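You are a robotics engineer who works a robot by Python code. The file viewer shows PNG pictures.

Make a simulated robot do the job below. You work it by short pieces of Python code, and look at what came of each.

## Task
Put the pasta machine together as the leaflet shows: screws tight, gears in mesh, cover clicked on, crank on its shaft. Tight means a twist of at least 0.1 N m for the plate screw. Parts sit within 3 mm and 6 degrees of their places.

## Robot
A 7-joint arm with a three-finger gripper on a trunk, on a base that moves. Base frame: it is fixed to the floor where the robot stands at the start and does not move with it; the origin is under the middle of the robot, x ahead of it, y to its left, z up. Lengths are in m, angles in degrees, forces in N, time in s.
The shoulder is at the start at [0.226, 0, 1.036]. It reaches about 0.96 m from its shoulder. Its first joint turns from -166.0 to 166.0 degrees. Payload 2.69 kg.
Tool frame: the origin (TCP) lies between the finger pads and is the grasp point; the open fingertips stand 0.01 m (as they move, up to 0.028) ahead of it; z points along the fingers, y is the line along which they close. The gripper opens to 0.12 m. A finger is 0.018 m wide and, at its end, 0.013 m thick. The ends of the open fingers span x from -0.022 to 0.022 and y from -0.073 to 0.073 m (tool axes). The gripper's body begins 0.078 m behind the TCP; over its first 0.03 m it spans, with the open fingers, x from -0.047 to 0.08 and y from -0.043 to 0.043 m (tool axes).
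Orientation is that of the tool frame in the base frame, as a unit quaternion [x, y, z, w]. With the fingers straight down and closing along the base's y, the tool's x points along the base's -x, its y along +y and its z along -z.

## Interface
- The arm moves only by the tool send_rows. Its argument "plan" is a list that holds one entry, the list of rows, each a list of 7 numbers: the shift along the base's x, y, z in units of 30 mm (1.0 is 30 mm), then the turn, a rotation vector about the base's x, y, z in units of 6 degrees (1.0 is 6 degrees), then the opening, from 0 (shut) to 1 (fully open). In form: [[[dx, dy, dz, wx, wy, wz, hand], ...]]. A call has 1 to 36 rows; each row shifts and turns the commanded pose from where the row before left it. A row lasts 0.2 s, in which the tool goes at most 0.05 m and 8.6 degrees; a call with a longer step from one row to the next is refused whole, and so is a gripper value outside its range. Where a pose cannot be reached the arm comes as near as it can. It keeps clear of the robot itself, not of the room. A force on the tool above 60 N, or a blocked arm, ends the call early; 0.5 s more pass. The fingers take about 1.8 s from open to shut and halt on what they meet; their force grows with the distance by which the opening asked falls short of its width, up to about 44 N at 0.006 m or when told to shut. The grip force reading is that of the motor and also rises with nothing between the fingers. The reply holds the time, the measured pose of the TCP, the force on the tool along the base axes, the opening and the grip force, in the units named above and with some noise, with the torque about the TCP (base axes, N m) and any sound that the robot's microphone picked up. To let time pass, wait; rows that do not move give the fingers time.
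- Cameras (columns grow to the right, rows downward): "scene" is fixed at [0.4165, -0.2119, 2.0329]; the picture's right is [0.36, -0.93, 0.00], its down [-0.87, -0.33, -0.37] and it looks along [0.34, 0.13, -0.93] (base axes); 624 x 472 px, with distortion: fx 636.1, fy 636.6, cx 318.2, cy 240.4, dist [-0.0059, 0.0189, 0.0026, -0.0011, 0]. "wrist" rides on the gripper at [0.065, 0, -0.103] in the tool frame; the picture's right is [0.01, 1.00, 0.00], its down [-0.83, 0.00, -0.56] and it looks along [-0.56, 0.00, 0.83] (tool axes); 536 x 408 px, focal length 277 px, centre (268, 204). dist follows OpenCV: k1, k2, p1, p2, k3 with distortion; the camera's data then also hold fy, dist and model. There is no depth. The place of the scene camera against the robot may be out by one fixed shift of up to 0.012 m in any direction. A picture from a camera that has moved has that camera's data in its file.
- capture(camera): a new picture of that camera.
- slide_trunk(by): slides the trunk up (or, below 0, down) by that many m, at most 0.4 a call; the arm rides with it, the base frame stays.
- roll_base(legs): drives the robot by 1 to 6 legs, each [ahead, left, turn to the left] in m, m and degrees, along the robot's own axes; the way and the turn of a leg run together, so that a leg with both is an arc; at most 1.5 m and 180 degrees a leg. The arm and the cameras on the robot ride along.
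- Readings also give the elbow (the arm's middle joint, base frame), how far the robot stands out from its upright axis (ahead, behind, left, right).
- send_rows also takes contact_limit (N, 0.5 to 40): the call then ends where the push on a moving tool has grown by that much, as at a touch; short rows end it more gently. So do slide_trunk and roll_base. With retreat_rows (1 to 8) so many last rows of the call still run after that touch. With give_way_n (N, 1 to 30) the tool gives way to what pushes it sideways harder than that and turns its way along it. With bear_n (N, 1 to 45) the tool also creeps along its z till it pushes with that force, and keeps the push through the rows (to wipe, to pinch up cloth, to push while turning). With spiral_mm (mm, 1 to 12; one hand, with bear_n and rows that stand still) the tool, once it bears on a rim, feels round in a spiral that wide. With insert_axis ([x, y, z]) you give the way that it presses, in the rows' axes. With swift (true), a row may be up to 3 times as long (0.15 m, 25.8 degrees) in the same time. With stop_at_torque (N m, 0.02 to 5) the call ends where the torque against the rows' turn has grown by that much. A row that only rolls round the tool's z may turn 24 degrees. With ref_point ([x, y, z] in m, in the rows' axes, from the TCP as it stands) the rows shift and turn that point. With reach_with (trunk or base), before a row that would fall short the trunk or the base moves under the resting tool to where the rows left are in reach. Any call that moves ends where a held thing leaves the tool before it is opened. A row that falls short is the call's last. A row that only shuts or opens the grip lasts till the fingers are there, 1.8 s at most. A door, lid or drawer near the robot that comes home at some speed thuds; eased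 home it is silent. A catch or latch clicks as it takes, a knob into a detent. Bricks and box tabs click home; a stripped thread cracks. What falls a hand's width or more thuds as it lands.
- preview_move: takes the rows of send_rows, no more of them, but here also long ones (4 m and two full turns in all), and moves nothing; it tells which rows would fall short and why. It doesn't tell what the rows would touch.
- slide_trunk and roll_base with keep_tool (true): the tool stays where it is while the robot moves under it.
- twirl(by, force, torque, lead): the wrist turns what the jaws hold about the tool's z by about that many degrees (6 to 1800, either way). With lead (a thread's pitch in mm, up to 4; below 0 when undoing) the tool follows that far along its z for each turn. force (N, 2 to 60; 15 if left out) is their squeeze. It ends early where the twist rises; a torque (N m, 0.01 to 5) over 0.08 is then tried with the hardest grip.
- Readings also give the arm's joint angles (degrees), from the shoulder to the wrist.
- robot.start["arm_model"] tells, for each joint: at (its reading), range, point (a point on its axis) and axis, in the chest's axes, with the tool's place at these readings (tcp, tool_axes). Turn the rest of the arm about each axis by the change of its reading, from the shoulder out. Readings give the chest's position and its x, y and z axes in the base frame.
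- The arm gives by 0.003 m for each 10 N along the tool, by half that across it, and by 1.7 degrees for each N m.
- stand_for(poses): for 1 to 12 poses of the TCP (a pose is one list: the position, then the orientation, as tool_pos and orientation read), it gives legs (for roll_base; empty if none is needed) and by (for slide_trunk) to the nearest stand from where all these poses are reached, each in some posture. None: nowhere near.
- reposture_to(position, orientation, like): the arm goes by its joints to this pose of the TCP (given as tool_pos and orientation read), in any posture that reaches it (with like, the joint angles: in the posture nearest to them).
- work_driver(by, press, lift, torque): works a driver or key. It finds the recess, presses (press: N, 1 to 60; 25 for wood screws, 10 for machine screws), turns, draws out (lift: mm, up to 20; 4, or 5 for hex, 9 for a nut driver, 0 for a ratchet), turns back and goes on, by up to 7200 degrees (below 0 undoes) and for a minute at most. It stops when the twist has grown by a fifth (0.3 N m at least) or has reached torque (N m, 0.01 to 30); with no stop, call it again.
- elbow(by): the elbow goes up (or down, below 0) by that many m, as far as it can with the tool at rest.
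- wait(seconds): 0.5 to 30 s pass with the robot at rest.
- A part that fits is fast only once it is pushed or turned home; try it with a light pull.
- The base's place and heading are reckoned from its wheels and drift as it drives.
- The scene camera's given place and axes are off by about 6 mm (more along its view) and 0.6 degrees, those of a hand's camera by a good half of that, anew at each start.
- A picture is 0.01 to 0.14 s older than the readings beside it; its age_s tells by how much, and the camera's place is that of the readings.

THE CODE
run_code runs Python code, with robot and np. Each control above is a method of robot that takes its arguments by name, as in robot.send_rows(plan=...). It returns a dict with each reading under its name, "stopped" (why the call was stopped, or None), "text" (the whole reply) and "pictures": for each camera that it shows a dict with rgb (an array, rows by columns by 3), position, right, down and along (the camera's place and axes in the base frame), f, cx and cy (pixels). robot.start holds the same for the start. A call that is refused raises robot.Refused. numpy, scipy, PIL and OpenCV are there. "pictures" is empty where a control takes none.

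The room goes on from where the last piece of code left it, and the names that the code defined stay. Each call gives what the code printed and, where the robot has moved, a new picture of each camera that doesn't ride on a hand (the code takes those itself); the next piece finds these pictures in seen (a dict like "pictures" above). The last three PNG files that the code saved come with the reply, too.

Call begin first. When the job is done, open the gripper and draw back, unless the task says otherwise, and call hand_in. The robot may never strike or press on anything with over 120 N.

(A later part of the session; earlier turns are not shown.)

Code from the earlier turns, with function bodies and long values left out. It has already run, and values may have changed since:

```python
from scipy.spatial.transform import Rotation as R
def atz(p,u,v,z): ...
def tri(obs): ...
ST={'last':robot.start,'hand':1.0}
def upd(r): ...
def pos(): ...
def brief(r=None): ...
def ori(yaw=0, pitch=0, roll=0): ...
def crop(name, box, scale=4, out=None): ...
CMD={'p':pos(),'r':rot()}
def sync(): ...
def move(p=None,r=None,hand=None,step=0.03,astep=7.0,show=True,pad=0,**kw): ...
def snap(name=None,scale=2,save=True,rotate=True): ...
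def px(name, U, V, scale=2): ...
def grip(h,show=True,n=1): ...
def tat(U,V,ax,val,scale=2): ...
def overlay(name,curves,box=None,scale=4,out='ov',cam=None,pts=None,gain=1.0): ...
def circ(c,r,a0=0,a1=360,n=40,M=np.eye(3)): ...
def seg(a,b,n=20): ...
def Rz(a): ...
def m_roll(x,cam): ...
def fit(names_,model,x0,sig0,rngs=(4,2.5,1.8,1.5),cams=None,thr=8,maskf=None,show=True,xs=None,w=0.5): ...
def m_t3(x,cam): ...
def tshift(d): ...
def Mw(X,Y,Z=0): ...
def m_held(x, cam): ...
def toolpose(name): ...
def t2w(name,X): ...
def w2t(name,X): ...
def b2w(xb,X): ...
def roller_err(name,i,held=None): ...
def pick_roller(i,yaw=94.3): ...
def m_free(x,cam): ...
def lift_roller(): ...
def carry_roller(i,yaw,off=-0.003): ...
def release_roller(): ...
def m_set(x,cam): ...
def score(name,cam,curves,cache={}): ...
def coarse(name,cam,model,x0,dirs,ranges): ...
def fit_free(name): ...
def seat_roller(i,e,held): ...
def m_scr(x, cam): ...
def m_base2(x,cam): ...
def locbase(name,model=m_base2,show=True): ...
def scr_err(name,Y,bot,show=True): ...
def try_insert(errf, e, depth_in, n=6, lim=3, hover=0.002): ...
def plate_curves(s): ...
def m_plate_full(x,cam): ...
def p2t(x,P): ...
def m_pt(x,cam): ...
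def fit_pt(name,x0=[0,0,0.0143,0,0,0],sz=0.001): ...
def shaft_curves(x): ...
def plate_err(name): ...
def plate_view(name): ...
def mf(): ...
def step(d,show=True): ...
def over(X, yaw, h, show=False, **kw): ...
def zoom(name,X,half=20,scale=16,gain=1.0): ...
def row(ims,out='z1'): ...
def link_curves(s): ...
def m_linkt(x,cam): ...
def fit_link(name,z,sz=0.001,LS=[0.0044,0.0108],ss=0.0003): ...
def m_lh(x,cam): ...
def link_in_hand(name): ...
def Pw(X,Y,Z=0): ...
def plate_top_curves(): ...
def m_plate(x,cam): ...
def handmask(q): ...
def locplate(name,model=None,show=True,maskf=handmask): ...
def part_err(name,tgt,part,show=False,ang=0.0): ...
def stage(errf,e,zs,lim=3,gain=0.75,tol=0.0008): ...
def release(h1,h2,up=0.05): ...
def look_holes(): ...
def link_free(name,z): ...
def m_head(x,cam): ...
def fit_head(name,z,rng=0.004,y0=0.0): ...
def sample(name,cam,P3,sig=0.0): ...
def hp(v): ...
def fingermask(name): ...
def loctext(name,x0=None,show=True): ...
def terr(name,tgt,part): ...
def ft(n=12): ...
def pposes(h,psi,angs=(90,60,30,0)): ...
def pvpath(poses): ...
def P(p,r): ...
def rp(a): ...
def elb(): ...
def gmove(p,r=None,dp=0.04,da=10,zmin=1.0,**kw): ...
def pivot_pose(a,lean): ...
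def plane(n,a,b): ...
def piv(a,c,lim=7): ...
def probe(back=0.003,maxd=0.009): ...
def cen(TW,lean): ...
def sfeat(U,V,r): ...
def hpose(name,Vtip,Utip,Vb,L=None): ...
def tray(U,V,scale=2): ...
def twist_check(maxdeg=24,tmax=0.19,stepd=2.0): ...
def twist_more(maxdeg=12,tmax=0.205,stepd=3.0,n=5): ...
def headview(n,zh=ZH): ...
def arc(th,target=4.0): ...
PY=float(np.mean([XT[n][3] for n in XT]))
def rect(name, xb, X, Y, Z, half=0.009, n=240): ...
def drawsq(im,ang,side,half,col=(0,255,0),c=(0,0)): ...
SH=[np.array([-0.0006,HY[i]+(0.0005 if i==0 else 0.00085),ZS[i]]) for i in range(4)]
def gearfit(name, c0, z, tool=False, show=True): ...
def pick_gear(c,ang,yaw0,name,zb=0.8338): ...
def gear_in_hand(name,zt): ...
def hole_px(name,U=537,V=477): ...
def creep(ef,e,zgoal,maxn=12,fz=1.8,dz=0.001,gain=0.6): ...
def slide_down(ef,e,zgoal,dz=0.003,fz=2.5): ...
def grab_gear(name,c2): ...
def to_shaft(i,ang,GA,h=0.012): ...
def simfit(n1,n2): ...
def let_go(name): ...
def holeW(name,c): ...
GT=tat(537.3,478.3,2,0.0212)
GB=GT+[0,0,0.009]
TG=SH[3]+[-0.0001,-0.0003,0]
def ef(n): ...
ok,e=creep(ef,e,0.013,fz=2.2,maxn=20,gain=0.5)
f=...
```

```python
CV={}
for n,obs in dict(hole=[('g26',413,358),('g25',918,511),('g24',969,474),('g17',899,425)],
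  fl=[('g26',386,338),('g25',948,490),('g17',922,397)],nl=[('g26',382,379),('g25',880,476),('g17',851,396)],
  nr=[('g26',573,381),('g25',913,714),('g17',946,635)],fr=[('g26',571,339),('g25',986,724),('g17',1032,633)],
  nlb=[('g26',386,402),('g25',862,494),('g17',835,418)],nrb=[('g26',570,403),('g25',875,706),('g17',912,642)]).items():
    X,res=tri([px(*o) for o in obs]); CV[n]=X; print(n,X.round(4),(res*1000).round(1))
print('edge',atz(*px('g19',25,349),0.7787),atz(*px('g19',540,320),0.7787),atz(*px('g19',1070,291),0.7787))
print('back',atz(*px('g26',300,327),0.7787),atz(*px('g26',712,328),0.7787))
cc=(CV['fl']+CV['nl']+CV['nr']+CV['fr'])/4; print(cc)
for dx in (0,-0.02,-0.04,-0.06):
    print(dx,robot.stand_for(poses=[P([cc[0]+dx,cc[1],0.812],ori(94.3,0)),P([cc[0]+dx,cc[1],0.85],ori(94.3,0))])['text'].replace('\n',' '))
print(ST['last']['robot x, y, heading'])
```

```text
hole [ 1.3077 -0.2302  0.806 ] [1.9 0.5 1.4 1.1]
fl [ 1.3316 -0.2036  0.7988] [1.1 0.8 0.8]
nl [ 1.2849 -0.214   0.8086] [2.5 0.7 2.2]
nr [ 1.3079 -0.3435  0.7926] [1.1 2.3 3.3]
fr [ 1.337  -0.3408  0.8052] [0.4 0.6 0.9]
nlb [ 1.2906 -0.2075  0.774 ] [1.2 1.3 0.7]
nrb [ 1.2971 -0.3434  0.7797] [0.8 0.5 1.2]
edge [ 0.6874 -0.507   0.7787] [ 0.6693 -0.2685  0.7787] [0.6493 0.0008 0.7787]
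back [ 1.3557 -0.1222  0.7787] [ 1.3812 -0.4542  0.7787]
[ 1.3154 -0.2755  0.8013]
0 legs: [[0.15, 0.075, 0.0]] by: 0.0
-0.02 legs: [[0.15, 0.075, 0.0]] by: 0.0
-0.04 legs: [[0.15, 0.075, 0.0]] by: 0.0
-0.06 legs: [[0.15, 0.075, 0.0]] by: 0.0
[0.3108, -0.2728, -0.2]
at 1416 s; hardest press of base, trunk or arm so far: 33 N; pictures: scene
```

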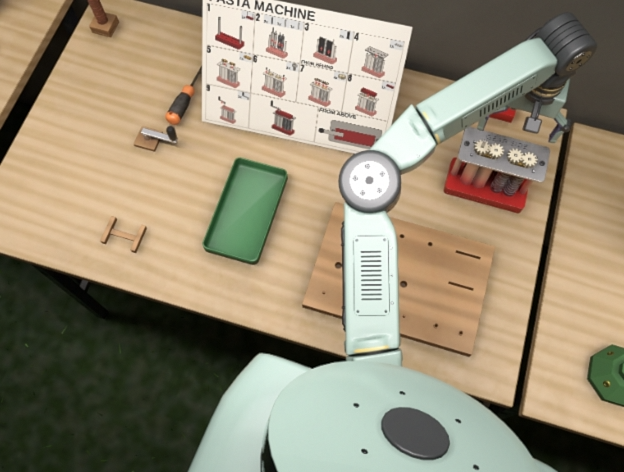

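```python
for x in (1.20,1.22,1.24,1.26,1.28,1.30):
    print(x,pvpath([P([1.15,-0.28,1.02],ori(94.3,0)),P([min(x,1.22),-0.275,0.95],ori(94.3,0)),P([x,-0.275,0.86],ori(94.3,0)),P([x,-0.275,0.812],ori(94.3,0))])[:230])
am=robot.start['arm_model']; print(am)
```

```text
1.2 every row is in reach
1.22 every row is in reach
1.24 every row is in reach
1.26 every row is in reach
1.28 would fall short: row 3, 4 (row 3: the arm is stretched; short by 0.047 m and 0.0 degrees; no clear posture reaches the last pose from here; it does with the base 0.1 m ahead and 0.0 to the left; it does with the tool turned by [2
1.3 would fall short: row 3, 4 (row 3: the arm is stretched; short by 0.074 m and 0.0 degrees; no clear posture reaches the last pose from here; it does with the base 0.1 m ahead and 0.0 to the left; it does with the tool turned by [2
{'at': [38.46, 109.37, 60.5, 98.5, 64.2, 114.24, 32.23], 'range': [[-164.0, 164.0], [-66.0, 124.0], [-147.0, 147.0], [2.0, 147.0], [-164.0, 164.0], [-115.0, 115.0], [-172.0, 172.0]], 'point': [[0.1, 0.0, 0.1], [0.1, 0.0, 0.0], [0.1798, -0.0634, 0.0358], [0.3423, -0.2317, 0.1358], [0.2758, -0.3113, 0.1971], [0.0871, -0.4305, 0.2976], [0.0871, -0.4304, 0.2276]], 'axis': [[0.0, 0.0, -1.0], [-0.622, -0.7831, 0.0], [0.7387, -0.5868, 0.3316], [-0.0803, -0.5652, -0.8211], [-0.771, -0.4868, 0.4105], [0.5338, -0.8456, -0.0002], [-0.0001, 0.0002, -1.0]], 'slides': [False, False, False, False, False, False, False], 'tcp': [0.087, -0.4304, 0.0622], 'tool_axes': [[-1.0, -0.0005, 0.0001], [-0.0005, 1.0, 0.0002], [-0.0001, 0.0002, -1.0]]}
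at 1416 s; hardest press of base, trunk or arm so far: 33 N; pictures: scene
```

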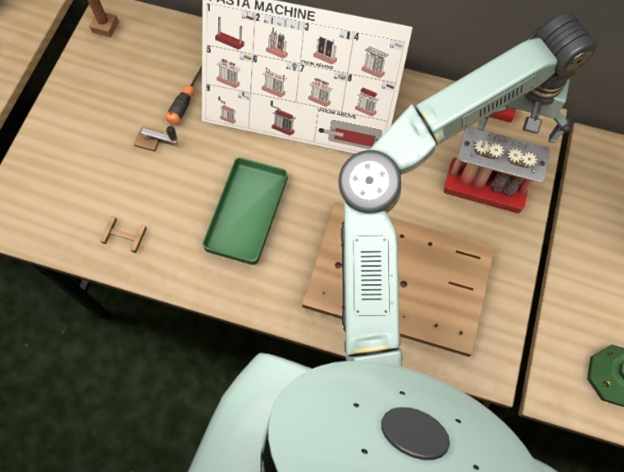

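```python
gmove([1.10,-0.30,1.03],ori(50,0),dp=0.06,da=30,hand=0.8)
r=upd(robot.roll_base(legs=[[0.03,0,0]])); sync(); brief(); print(r['robot x, y, heading'])
def lean(yaw,a): return R.from_rotvec(np.radians(-a)*np.array([-np.sin(PY),np.cos(PY),0]))*ori(yaw,0)
print(lean(94.3,12).apply([0,0,1]))
gmove([1.20,-0.275,1.02],lean(94.3,8),dp=0.05,da=20)
gmove([1.28,-0.27,0.93],lean(94.3,12),dp=0.03,pad=2,zmin=1.05); snap('c1')
gmove([1.29,-0.29,0.88],lean(94.3,12),dp=0.03,pad=2,zmin=1.05); snap('c2')
```

```text
t1418 p [ 1.0997 -0.2987  1.0324] z [ 0.  0. -1.] yaw 50.1 F [-0.4, -0.3, -0.4] T [0.01, -0.04, 0.03] w 0.0957 ff 0.0 J [-38.6, 110.1, 79.2, 76.3, 72.4, 104.6, 87.7] | None ["joints allow a turn about the tool's z of: [80.0, -260.0]", 'hardest press of base, trunk or arm so far: 33 N', 'stops so far: 1']
elbow [ 0.8198 -0.0913  1.1647]
t1419 p [ 1.1307 -0.2982  1.0311] z [-0.001  0.002 -1.   ] yaw 49.9 F [0.5, 0.6, -0.3] T [-0.01, 0.05, -0.01] w 0.0957 ff 0.0 J [-38.5, 110.1, 79.2, 76.3, 72.4, 104.7, 87.8] | None ['hardest press of base, trunk or arm so far: 33 N', 'stops so far: 1']
[0.3398, -0.2696, -0.4]
[ 0.2073  0.0154 -0.9781]
t1422 p [ 1.1996 -0.2758  1.0233] z [ 0.138  0.008 -0.99 ] yaw 94.2 F [0.1, 0.7, 0.5] T [-0.02, 0.03, 0.0] w 0.0957 ff 0.1 J [-36.0, 110.9, 84.8, 67.6, 77.2, 96.1, 51.8] | None ["joints allow a turn about the tool's z of: [120.0, -220.0]", 'hardest press of base, trunk or arm so far: 33 N', 'stops so far: 1']
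elbow [ 0.8572 -0.1032  1.17  ]
t1426 p [ 1.2772 -0.27    0.9344] z [ 0.209  0.015 -0.978] yaw 94.2 F [0.7, -0.2, -0.1] T [0.02, -0.02, -0.04] w 0.0957 ff 0.1 J [-27.4, 102.8, 91.3, 53.4, 85.1, 86.2, 59.1] | None ['mean force: [0.46, -0.38, -0.15]', "joints allow a turn about the tool's z of: [110.0, -230.0]", 'hardest press of base, trunk or arm so far: 33 N', 'stops so far: 1']
elbow [ 0.897  -0.1444  1.1174]
t1428 p [ 1.292  -0.2906  0.8826] z [ 0.209  0.015 -0.978] yaw 94.2 F [0.4, 1.2, 0.4] T [0.02, 0.01, -0.01] w 0.0957 ff 0.0 J [-24.2, 98.8, 93.6, 51.1, 87.2, 82.4, 58.3] | None ['mean force: [0.11, 0.16, -0.69]', "joints allow a turn about the tool's z of: [110.0, -230.0]", 'hardest press of base, trunk or arm so far: 33 N', 'stops so far: 1']
elbow [ 0.9073 -0.1594  1.0883]
at 1428 s; hardest press of base, trunk or arm so far: 33 N; pictures: scene, c1.png, c2.png
```

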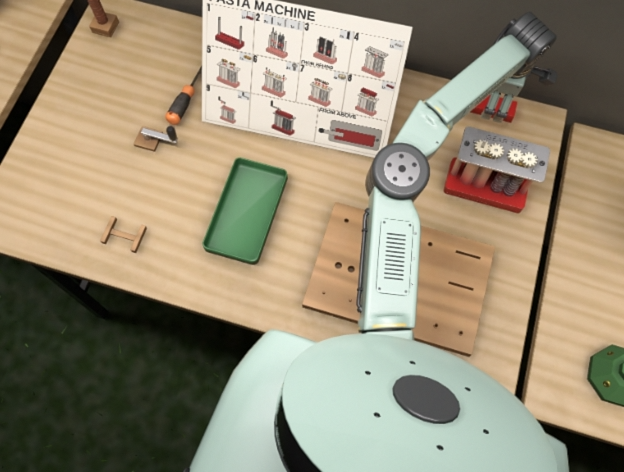

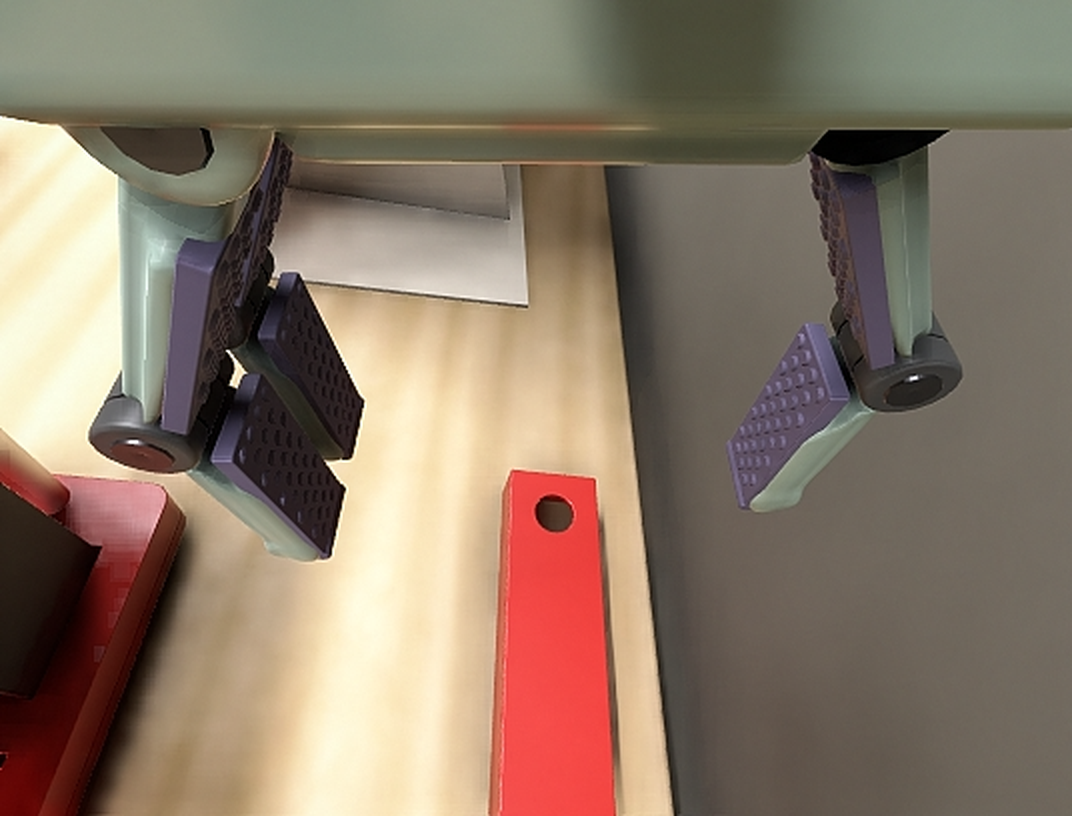

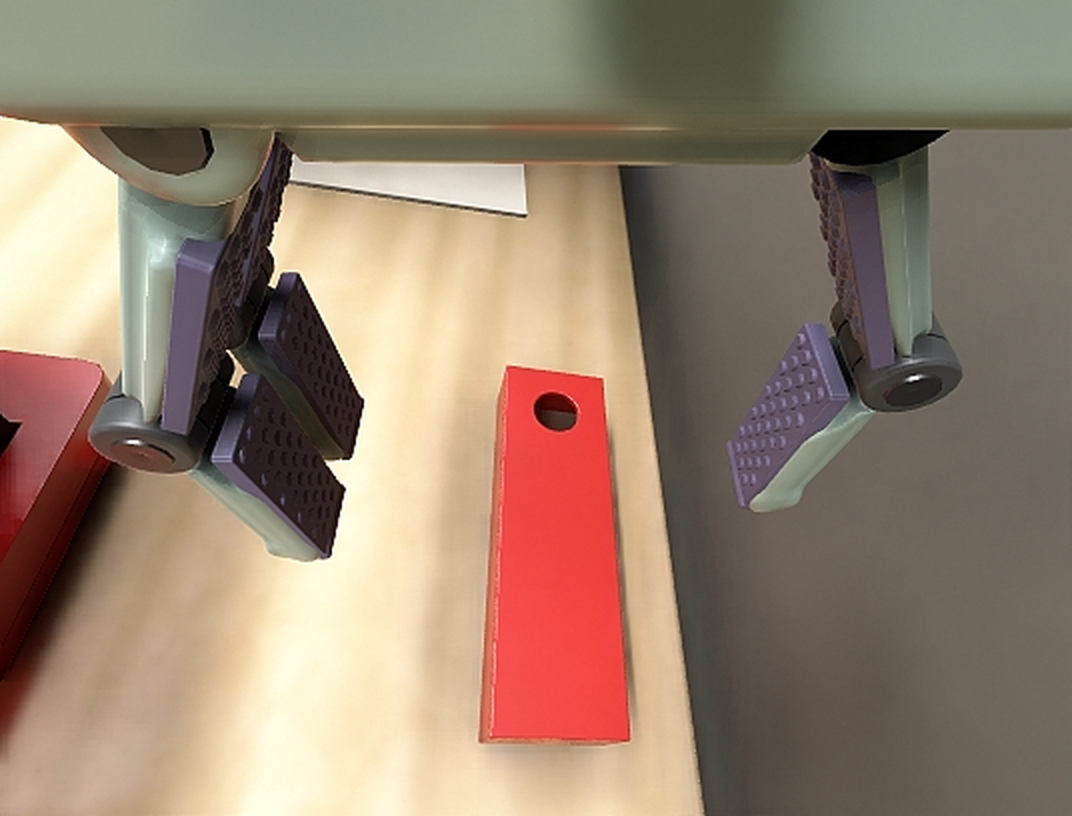

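```python
for n,obs in dict(nl=[('c1',511,470),('c2',506,366)],fl=[('c1',595,478),('c2',604,378)],hole=[('c1',554,513),('c2',555,411)]).items():
    X,res=tri([px(*o) for o in obs]); print(n,X.round(4),(res*1000).round(1))
for z in (0.802,0.804):
    C4={n:atz(*px('c2',U,V),z) for n,(U,V) in dict(nl=(506,366),fl=(604,378),fr=(630,741),nr=(490,740),hole=(555,411),hl=(533,410),hr=(578,413)).items()}
    print(z,{k:v.round(4)[:2] for k,v in C4.items()},np.linalg.norm(C4['nl']-C4['fl']),np.linalg.norm(C4['nr']-C4['fr']),np.linalg.norm(C4['nl']-C4['nr']),np.linalg.norm(C4['fl']-C4['fr']),np.linalg.norm(C4['hl']-C4['hr']))
print(atz(*px('c2',479,742),0.7787),atz(*px('c2',498,400),0.7787))
print('edge',atz(*px('c2',620,170),0.7787),atz(*px('c2',703,810),0.7787))
```

```text
nl [ 1.2884 -0.2082  0.801 ] [0.2 0.2]
fl [ 1.3304 -0.2056  0.8026] [0.7 0.7]
hole [ 1.3105 -0.2274  0.8026] [0.2 0.2]
0.802 {'nl': array([ 1.2885, -0.209 ]), 'fl': array([ 1.3313, -0.205 ]), 'fr': array([ 1.3406, -0.3395]), 'nr': array([ 1.2989, -0.3431]), 'hole': array([ 1.3108, -0.227 ]), 'hl': array([ 1.3018, -0.2285]), 'hr': array([ 1.3204, -0.2258])} 0.04295212965152715 0.04184527002880517 0.13451261670731338 0.13487136699084568 0.01883223040303082
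0.804 {'nl': array([ 1.2884, -0.2106]), 'fl': array([ 1.3307, -0.2066]), 'fr': array([ 1.3398, -0.3397]), 'nr': array([ 1.2986, -0.3432]), 'hole': array([ 1.3104, -0.2284]), 'hl': array([ 1.3015, -0.2299]), 'hr': array([ 1.3199, -0.2272])} 0.04247861516268997 0.041383957823596676 0.13302971764132798 0.13338451297644438 0.018624619417841038
[ 1.2987 -0.3425  0.7787] [ 1.289  -0.2104  0.7787]
edge [ 1.3483 -0.0045  0.7787] [ 1.3736 -0.3545  0.7787]
at 1428 s; hardest press of base, trunk or arm so far: 33 N; pictures: none, as the robot has not moved
```

```python
rg=lean(94.4,12); pg=np.array([1.3148,-0.274,0.797])-0.0225*rg.apply([0,0,1]); print(pg)
grip(0.48,n=2)
gmove(pg-0.04*rg.apply([0,0,1]),rg,dp=0.03,pad=2,zmin=1.04,contact_limit=4); snap('c3')
print(w2t('c3',np.array([1.3148,-0.274,0.797])))
```

```text
[ 1.3101 -0.2743  0.819 ]
t1429 p [ 1.2919 -0.2906  0.8828] z [ 0.209  0.015 -0.978] yaw 94.2 F [0.6, -0.1, -0.8] T [-0.01, 0.02, 0.01] w 0.0577 ff 0.1 J [-24.2, 98.8, 93.6, 51.1, 87.3, 82.4, 58.3] | None ['mean force: [0.05, -0.04, 0.07]', "joints allow a turn about the tool's z of: [110.0, -230.0]", 'hardest press of base, trunk or arm so far: 33 N', 'stops so far: 1']
t1430 p [ 1.3031 -0.275   0.8606] z [ 0.209  0.015 -0.978] yaw 94.2 F [-0.3, -1.0, -0.2] T [0.0, -0.04, -0.02] w 0.0577 ff 0.0 J [-23.3, 96.7, 94.4, 47.1, 87.9, 80.7, 61.5] | None ['mean force: [0.33, 0.47, -0.05]', "joints allow a turn about the tool's z of: [110.0, -230.0]", 'hardest press of base, trunk or arm so far: 33 N', 'stops so far: 1']
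elbow [ 0.9113 -0.1647  1.077 ]
[-0.0008  0.0013  0.0641]
at 1431 s; hardest press of base, trunk or arm so far: 33 N; pictures: scene, c3.png
```

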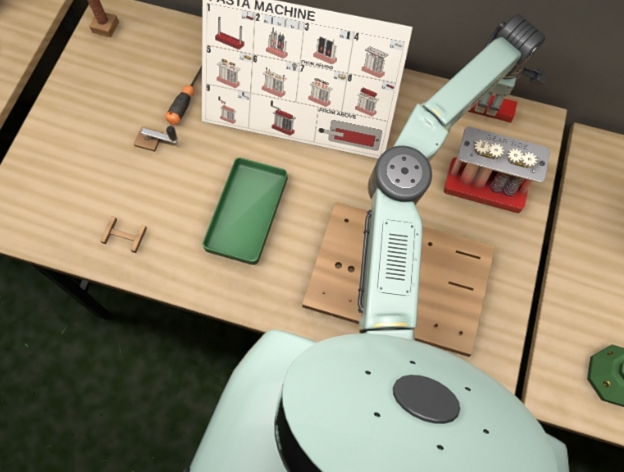

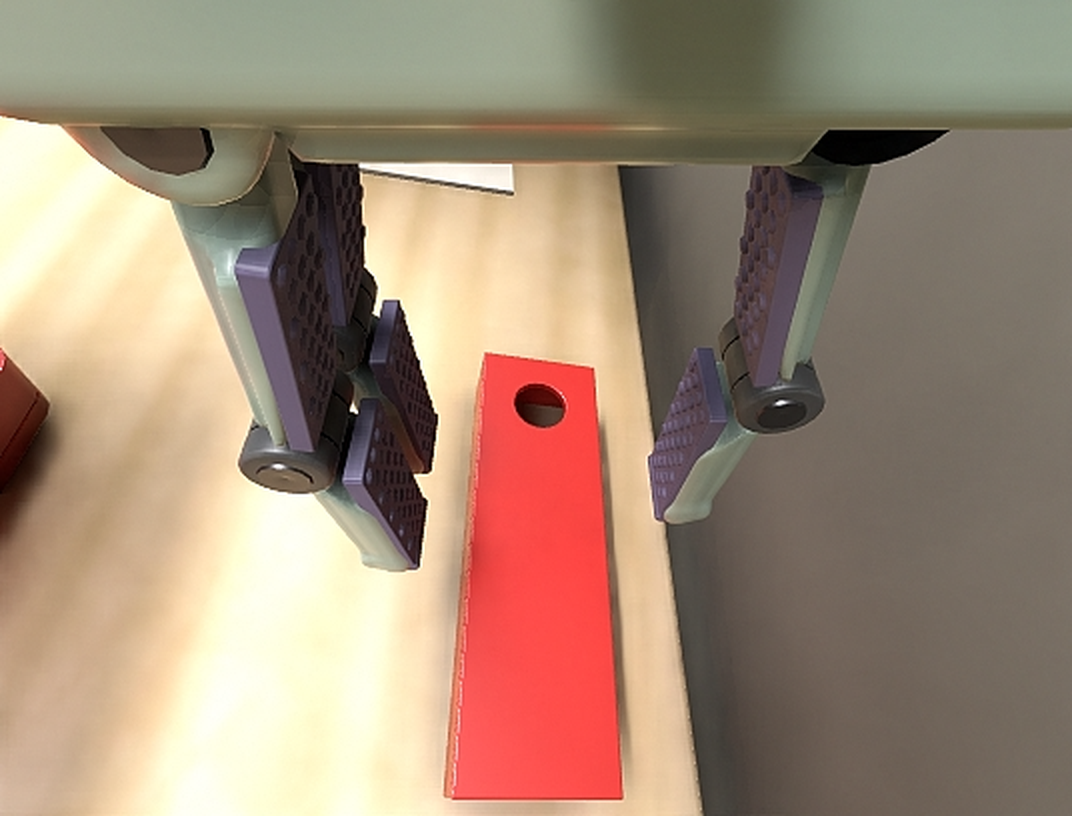

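```python
ok=gmove(pg,dp=0.015,step=0.004,pad=1,zmin=1.03,contact_limit=3); snap('c4')
if ok:
    grip(0.39,n=2); grip(0.30,n=4); snap('c5')
```

```text
t1434 p [ 1.3093 -0.2762  0.8207] z [ 0.209  0.015 -0.978] yaw 94.2 F [0.0, -0.3, -0.4] T [0.0, -0.02, 0.04] w 0.0577 ff 0.0 J [-22.0, 93.6, 95.6, 44.7, 89.1, 77.8, 62.3] | None ["joints allow a turn about the tool's z of: [110.0, -230.0]", 'hardest press of base, trunk or arm so far: 33 N', 'stops so far: 1']
elbow [ 0.913  -0.1742  1.0568]
t1435 p [ 1.3093 -0.2761  0.8207] z [ 0.209  0.015 -0.978] yaw 94.2 F [0.1, -0.2, -0.2] T [-0.02, 0.01, -0.04] w 0.0464 ff 0.0 J [-22.0, 93.6, 95.6, 44.7, 89.1, 77.8, 62.3] | None ['mean force: [0.23, -0.28, -0.51]', "joints allow a turn about the tool's z of: [110.0, -230.0]", 'hardest press of base, trunk or arm so far: 33 N', 'stops so far: 1']
t1436 p [ 1.3093 -0.2761  0.8207] z [ 0.209  0.015 -0.978] yaw 94.2 F [0.9, 0.3, -0.2] T [-0.01, 0.02, 0.0] w 0.0438 ff 42.3 J [-22.0, 93.6, 95.6, 44.8, 89.1, 77.8, 62.3] | None ['mean force: [0.02, -0.07, 0.2]', "joints allow a turn about the tool's z of: [110.0, -230.0]", 'hardest press of base, trunk or arm so far: 33 N', 'stops so far: 1']
at 1437 s; hardest press of base, trunk or arm so far: 33 N; pictures: scene, c4.png, c5.png
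```

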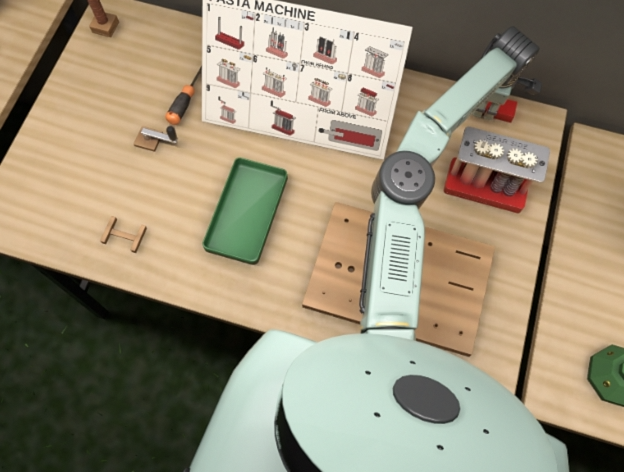

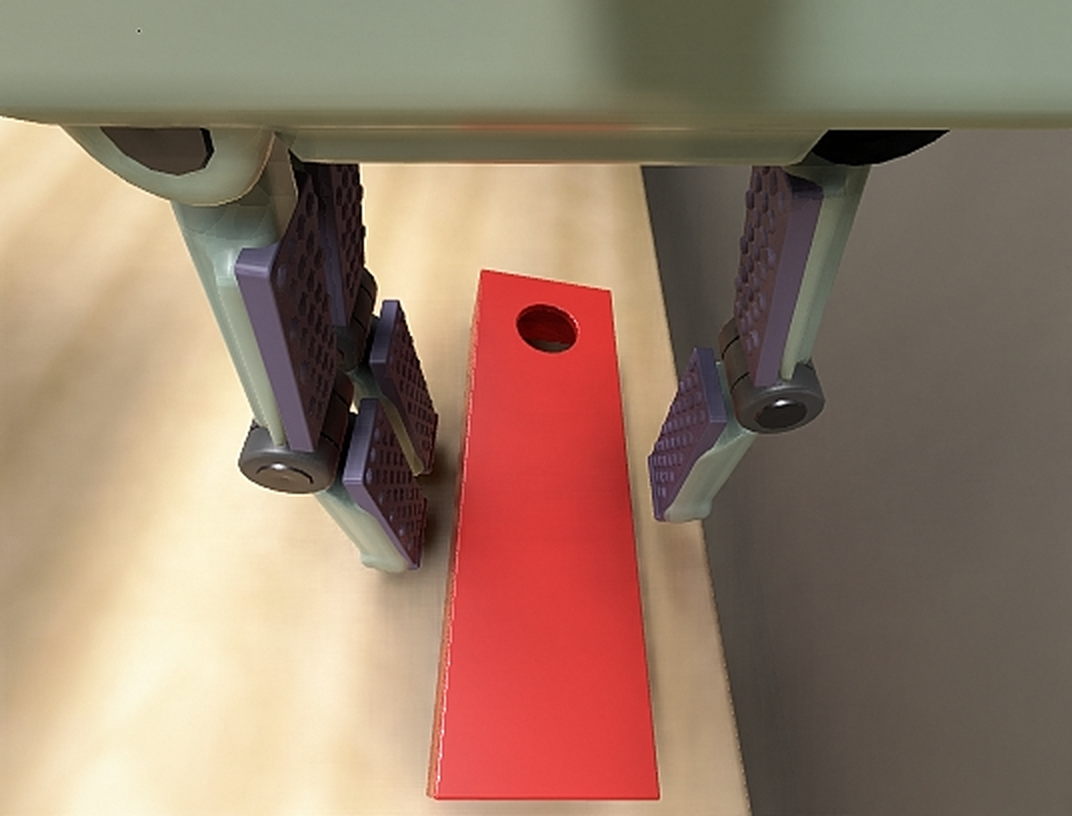

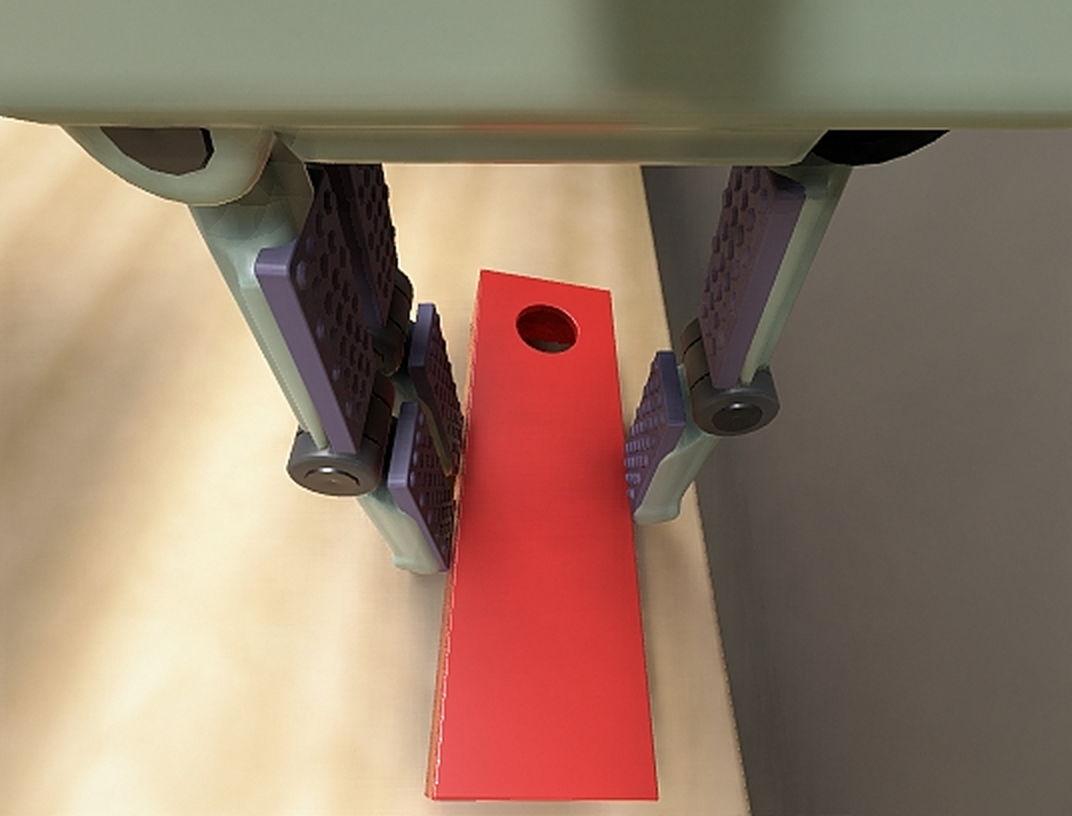

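```python
z0=CMD['p'][2]
move(CMD['p']+[0,0,0.01],step=0.003,pad=1); snap('c6')
gmove(CMD['p']+[-0.058,-0.004,0],dp=0.02,step=0.01,contact_limit=4,zmin=1.03)
r=move(np.r_[CMD['p'][:2],z0-0.004],step=0.0015,contact_limit=2.5,pad=2); snap('c7')
```

```text
t1438 p [ 1.3111 -0.275   0.8293] z [ 0.209  0.015 -0.978] yaw 94.2 F [-0.5, -1.3, -0.4] T [-0.01, 0.0, -0.02] w 0.0438 ff 42.6 J [-21.6, 94.2, 95.3, 43.7, 88.7, 78.5, 63.0] | None ["joints allow a turn about the tool's z of: [110.0, -230.0]", 'hardest press of base, trunk or arm so far: 33 N', 'stops so far: 1']
t1442 p [ 1.2526 -0.2797  0.8325] z [ 0.209  0.015 -0.978] yaw 94.2 F [-0.2, 0.4, -0.8] T [0.01, 0.04, -0.02] w 0.0438 ff 42.4 J [-33.2, 96.5, 95.5, 68.1, 89.6, 78.0, 50.1] | None ["joints allow a turn about the tool's z of: [120.0, -220.0]", 'hardest press of base, trunk or arm so far: 33 N', 'stops so far: 1']
elbow [ 0.8878 -0.1088  1.0754]
t1444 p [ 1.2519 -0.2795  0.8206] z [ 0.212  0.015 -0.977] yaw 94.2 F [-0.6, 0.1, -0.1] T [0.01, -0.05, -0.02] w 0.0438 ff 42.5 J [-33.3, 95.7, 96.1, 68.4, 90.2, 77.1, 49.8] | stopped in row 10: the force on the tool changed by as much as was asked; the commanded pose now lies on the row's line, as far along as the tool got ["joints allow a turn about the tool's z of: [120.0, -220.0]", 'hardest press of base, trunk or arm so far: 33 N', 'stops so far: 1', "stopped in row 10: the force on the tool changed by as much as was asked; the commanded pose now lies on the row's line, as far along as the tool got"]
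at 1444 s; hardest press of base, trunk or arm so far: 33 N; pictures: scene, c6.png, c7.png
```

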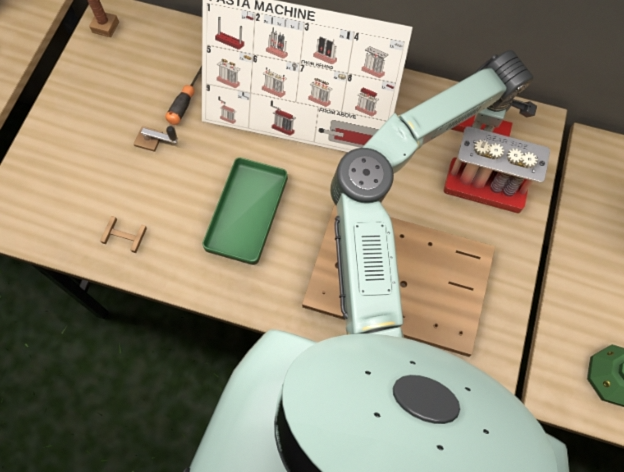

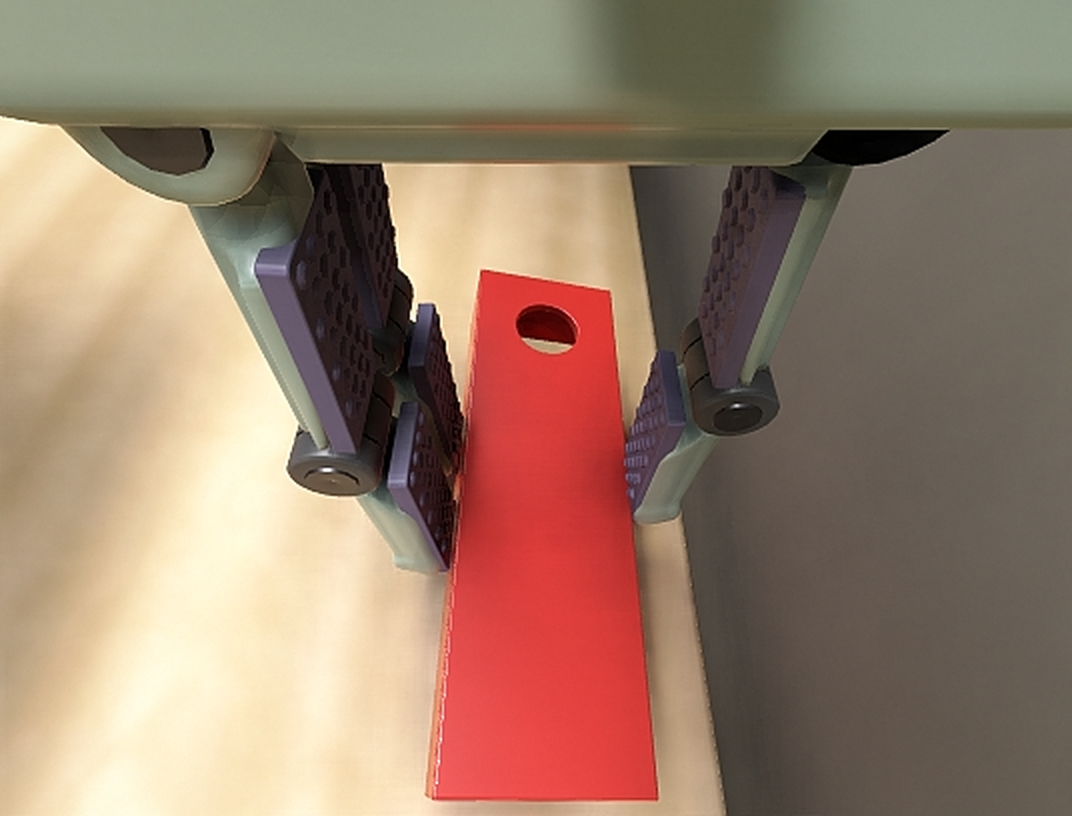

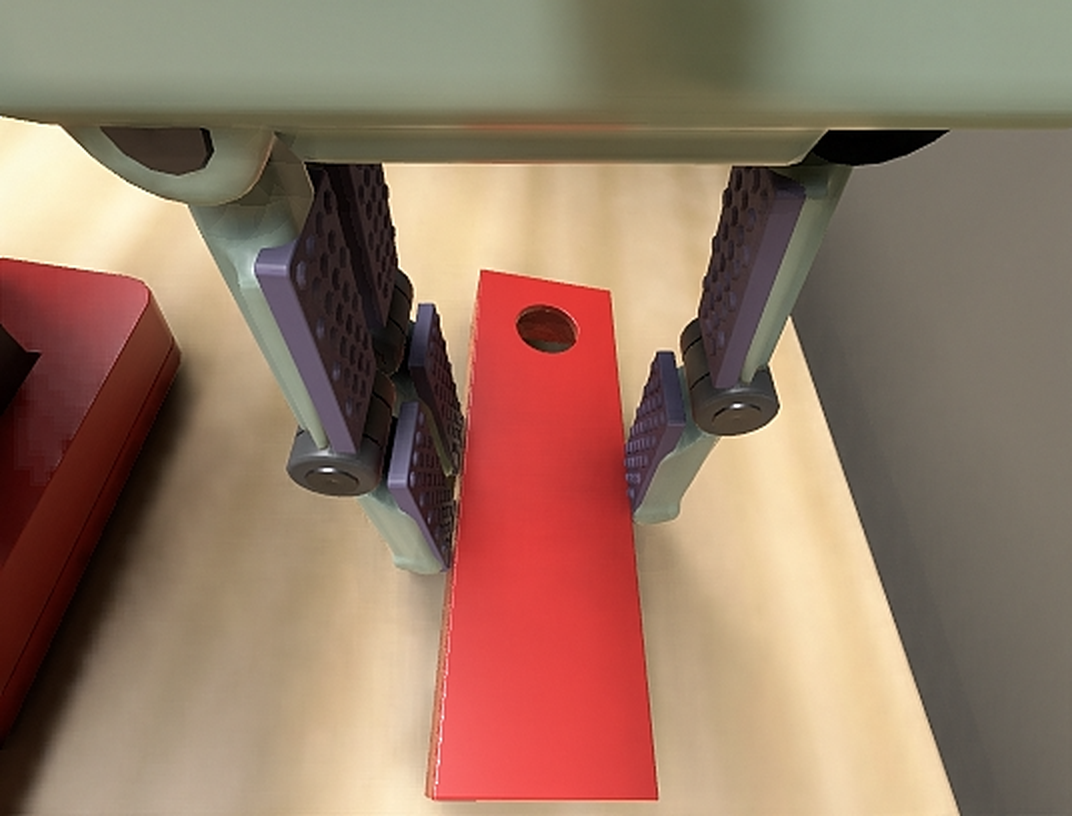

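```python
grip(0.48,n=3)
gmove(CMD['p']-0.045*rg.apply([0,0,1]),dp=0.03,step=0.01,zmin=1.03)
gmove([1.257,-0.278,0.865],ori(94.4,0),dp=0.03,pad=2,zmin=1.03); snap('c8')
CW,CL,CH=0.0424,0.1340,0.024
def m_cover(x,cam=None):
    T=lambda P3:np.array(P3)@Rz(x[3]).T+x[:3]
    a,b=CW/2,CL/2
    return [seg(*T([[a,b,0],[a,-b,0]])),seg(*T([[-a,b,0],[-a,-b,0]])),seg(*T([[a,b,0],[-a,b,0]])),seg(*T([[a,-b,0],[-a,-b,0]])),T(circ([0,0.0465,0],0.0093))]
xc=np.array([1.2572,-0.2778,0.8026,0.077])
overlay('c8',m_cover(xc),scale=2)
```

```text
t1445 p [ 1.2519 -0.2795  0.8206] z [ 0.212  0.015 -0.977] yaw 94.2 F [0.9, 0.4, 0.0] T [0.01, 0.03, 0.02] w 0.0575 ff 0.1 J [-33.3, 95.7, 96.1, 68.4, 90.2, 77.1, 49.8] | None ['mean force: [0.22, -0.1, 0.14]', "joints allow a turn about the tool's z of: [120.0, -220.0]", 'hardest press of base, trunk or arm so far: 33 N', 'stops so far: 1']
t1447 p [ 1.2422 -0.2809  0.8646] z [ 0.212  0.015 -0.977] yaw 94.2 F [0.6, 0.4, 0.0] T [-0.01, 0.01, 0.03] w 0.0575 ff 0.0 J [-34.6, 99.2, 93.9, 70.5, 88.0, 80.2, 49.2] | None ["joints allow a turn about the tool's z of: [120.0, -220.0]", 'hardest press of base, trunk or arm so far: 33 N', 'stops so far: 1']
elbow [ 0.8802 -0.1004  1.0922]
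t1449 p [ 1.255  -0.2768  0.8644] z [-0.006 -0.003 -1.   ] yaw 94.8 F [0.0, -0.8, -0.6] T [0.0, 0.01, -0.02] w 0.0575 ff 0.1 J [-22.3, 97.4, 94.3, 44.5, 81.4, 92.5, 62.8] | None ['mean force: [0.16, 0.23, 0.25]', "joints allow a turn about the tool's z of: [110.0, -240.0]", 'hardest press of base, trunk or arm so far: 33 N', 'stops so far: 1']
elbow [ 0.9134 -0.1735  1.0802]
at 1449 s; hardest press of base, trunk or arm so far: 33 N; pictures: scene, c8.png, ov.png
```

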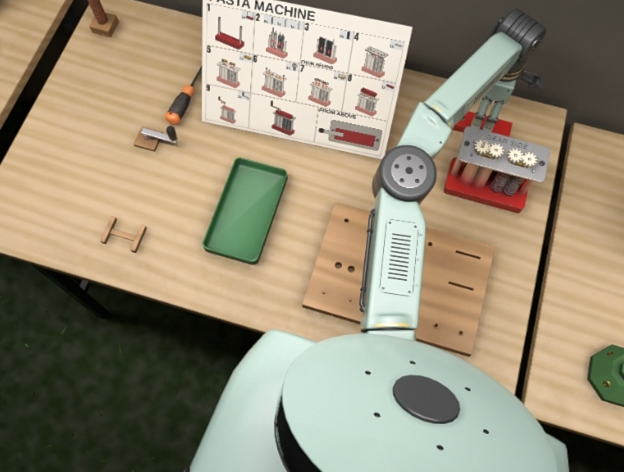

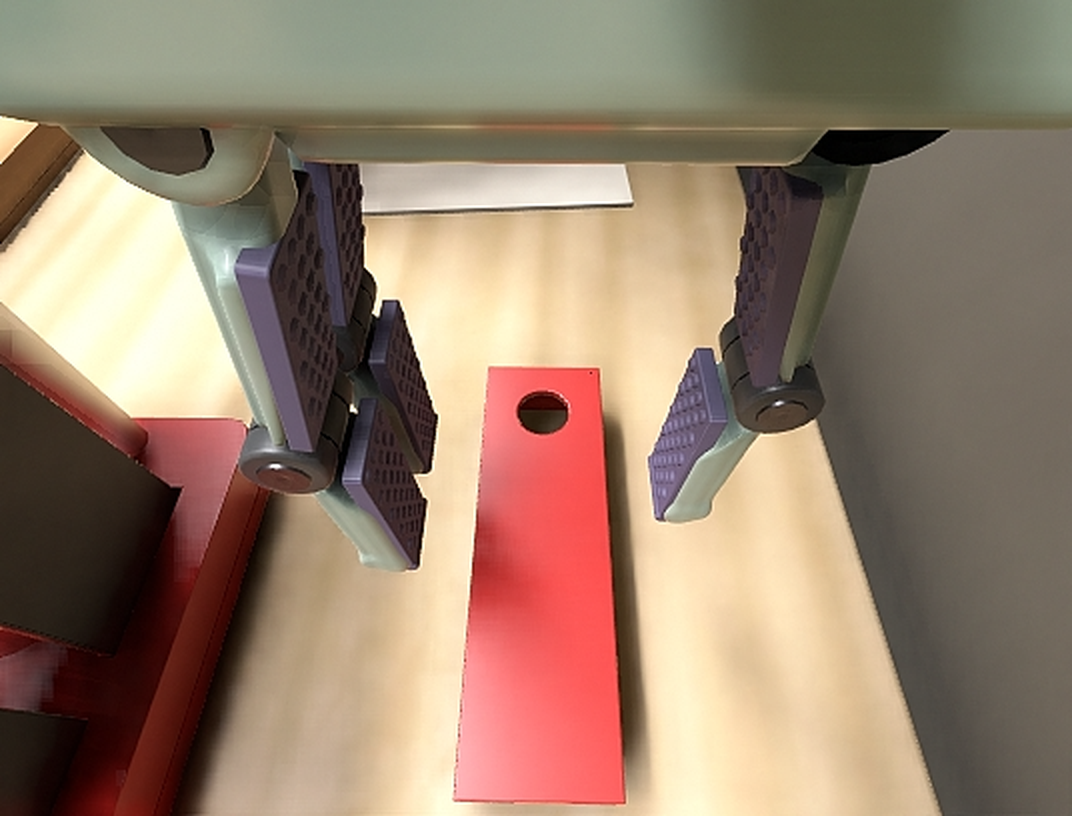

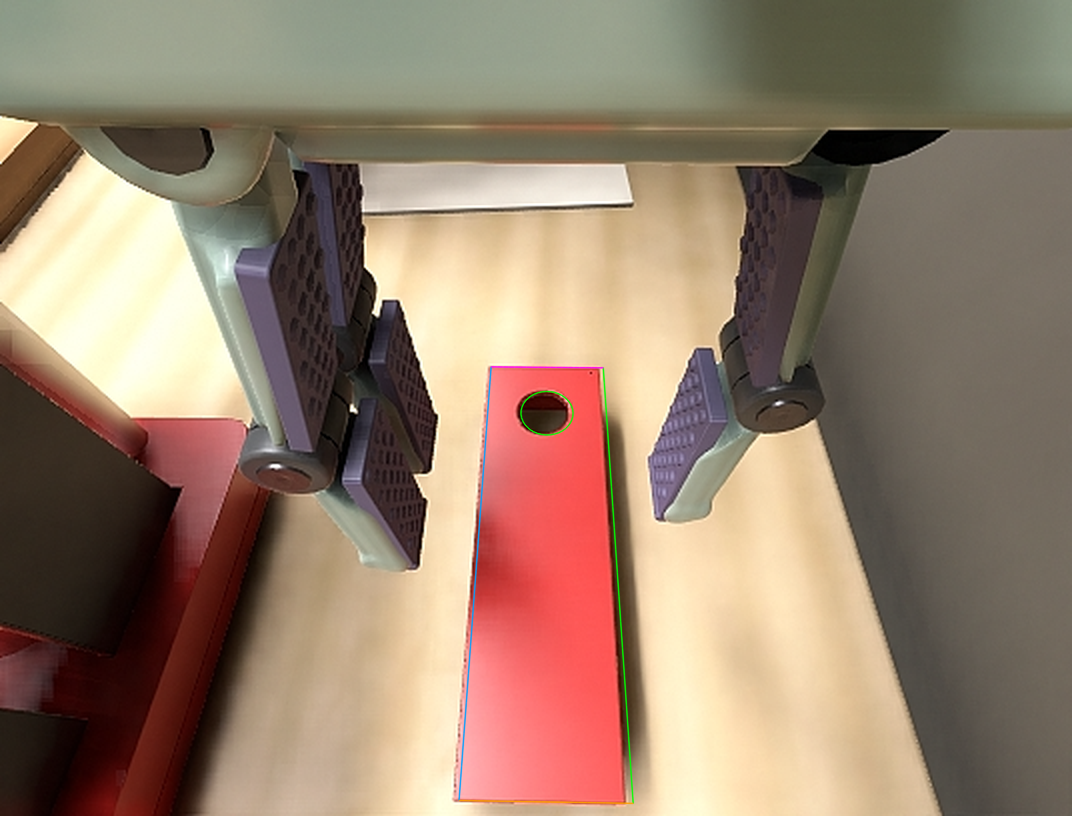

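```python
ok=gmove([1.2565,-0.279,0.8135],dp=0.02,step=0.005,pad=1,zmin=1.03,contact_limit=3)
assert ok
grip(0.39,n=2); grip(0.25,n=4); snap('c9'); ZC=pos()[2]
move(CMD['p']+[0,0,0.02],step=0.005,pad=2); snap('c10')
```

```text
t1453 p [ 1.2581 -0.2765  0.8154] z [-0.004 -0.002 -1.   ] yaw 94.8 F [-1.1, 0.2, -0.9] T [0.01, -0.01, -0.01] w 0.0575 ff 0.0 J [-22.6, 93.7, 95.9, 45.6, 83.0, 88.6, 62.3] | None ["joints allow a turn about the tool's z of: [110.0, -230.0]", 'hardest press of base, trunk or arm so far: 33 N', 'stops so far: 1']
elbow [ 0.913  -0.1669  1.0584]
t1454 p [ 1.2581 -0.2765  0.8154] z [-0.004 -0.002 -1.   ] yaw 94.8 F [0.4, -0.4, -0.4] T [0.01, -0.01, -0.02] w 0.0466 ff 0.0 J [-22.6, 93.7, 95.9, 45.6, 83.0, 88.6, 62.3] | None ['mean force: [0.05, -0.17, -0.31]', "joints allow a turn about the tool's z of: [110.0, -230.0]", 'hardest press of base, trunk or arm so far: 33 N', 'stops so far: 1']
t1455 p [ 1.2581 -0.2766  0.8155] z [-0.004 -0.002 -1.   ] yaw 94.8 F [0.1, 0.0, 0.4] T [-0.05, 0.01, -0.02] w 0.0421 ff 44.0 J [-22.6, 93.7, 95.9, 45.6, 83.0, 88.6, 62.3] | None ['mean force: [-0.05, -0.15, 0.04]', "joints allow a turn about the tool's z of: [110.0, -230.0]", 'hardest press of base, trunk or arm so far: 33 N', 'stops so far: 1']
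t1457 p [ 1.2571 -0.2796  0.8341] z [-0.004 -0.002 -1.   ] yaw 94.8 F [-0.6, -0.2, -0.4] T [-0.01, -0.01, 0.0] w 0.0421 ff 43.5 J [-22.5, 95.2, 95.3, 45.5, 82.4, 90.1, 62.1] | None ['mean force: [0.62, 0.12, -0.57]', "joints allow a turn about the tool's z of: [110.0, -230.0]", 'hardest press of base, trunk or arm so far: 33 N', 'stops so far: 1']
at 1457 s; hardest press of base, trunk or arm so far: 33 N; pictures: scene, c9.png, c10.png
```

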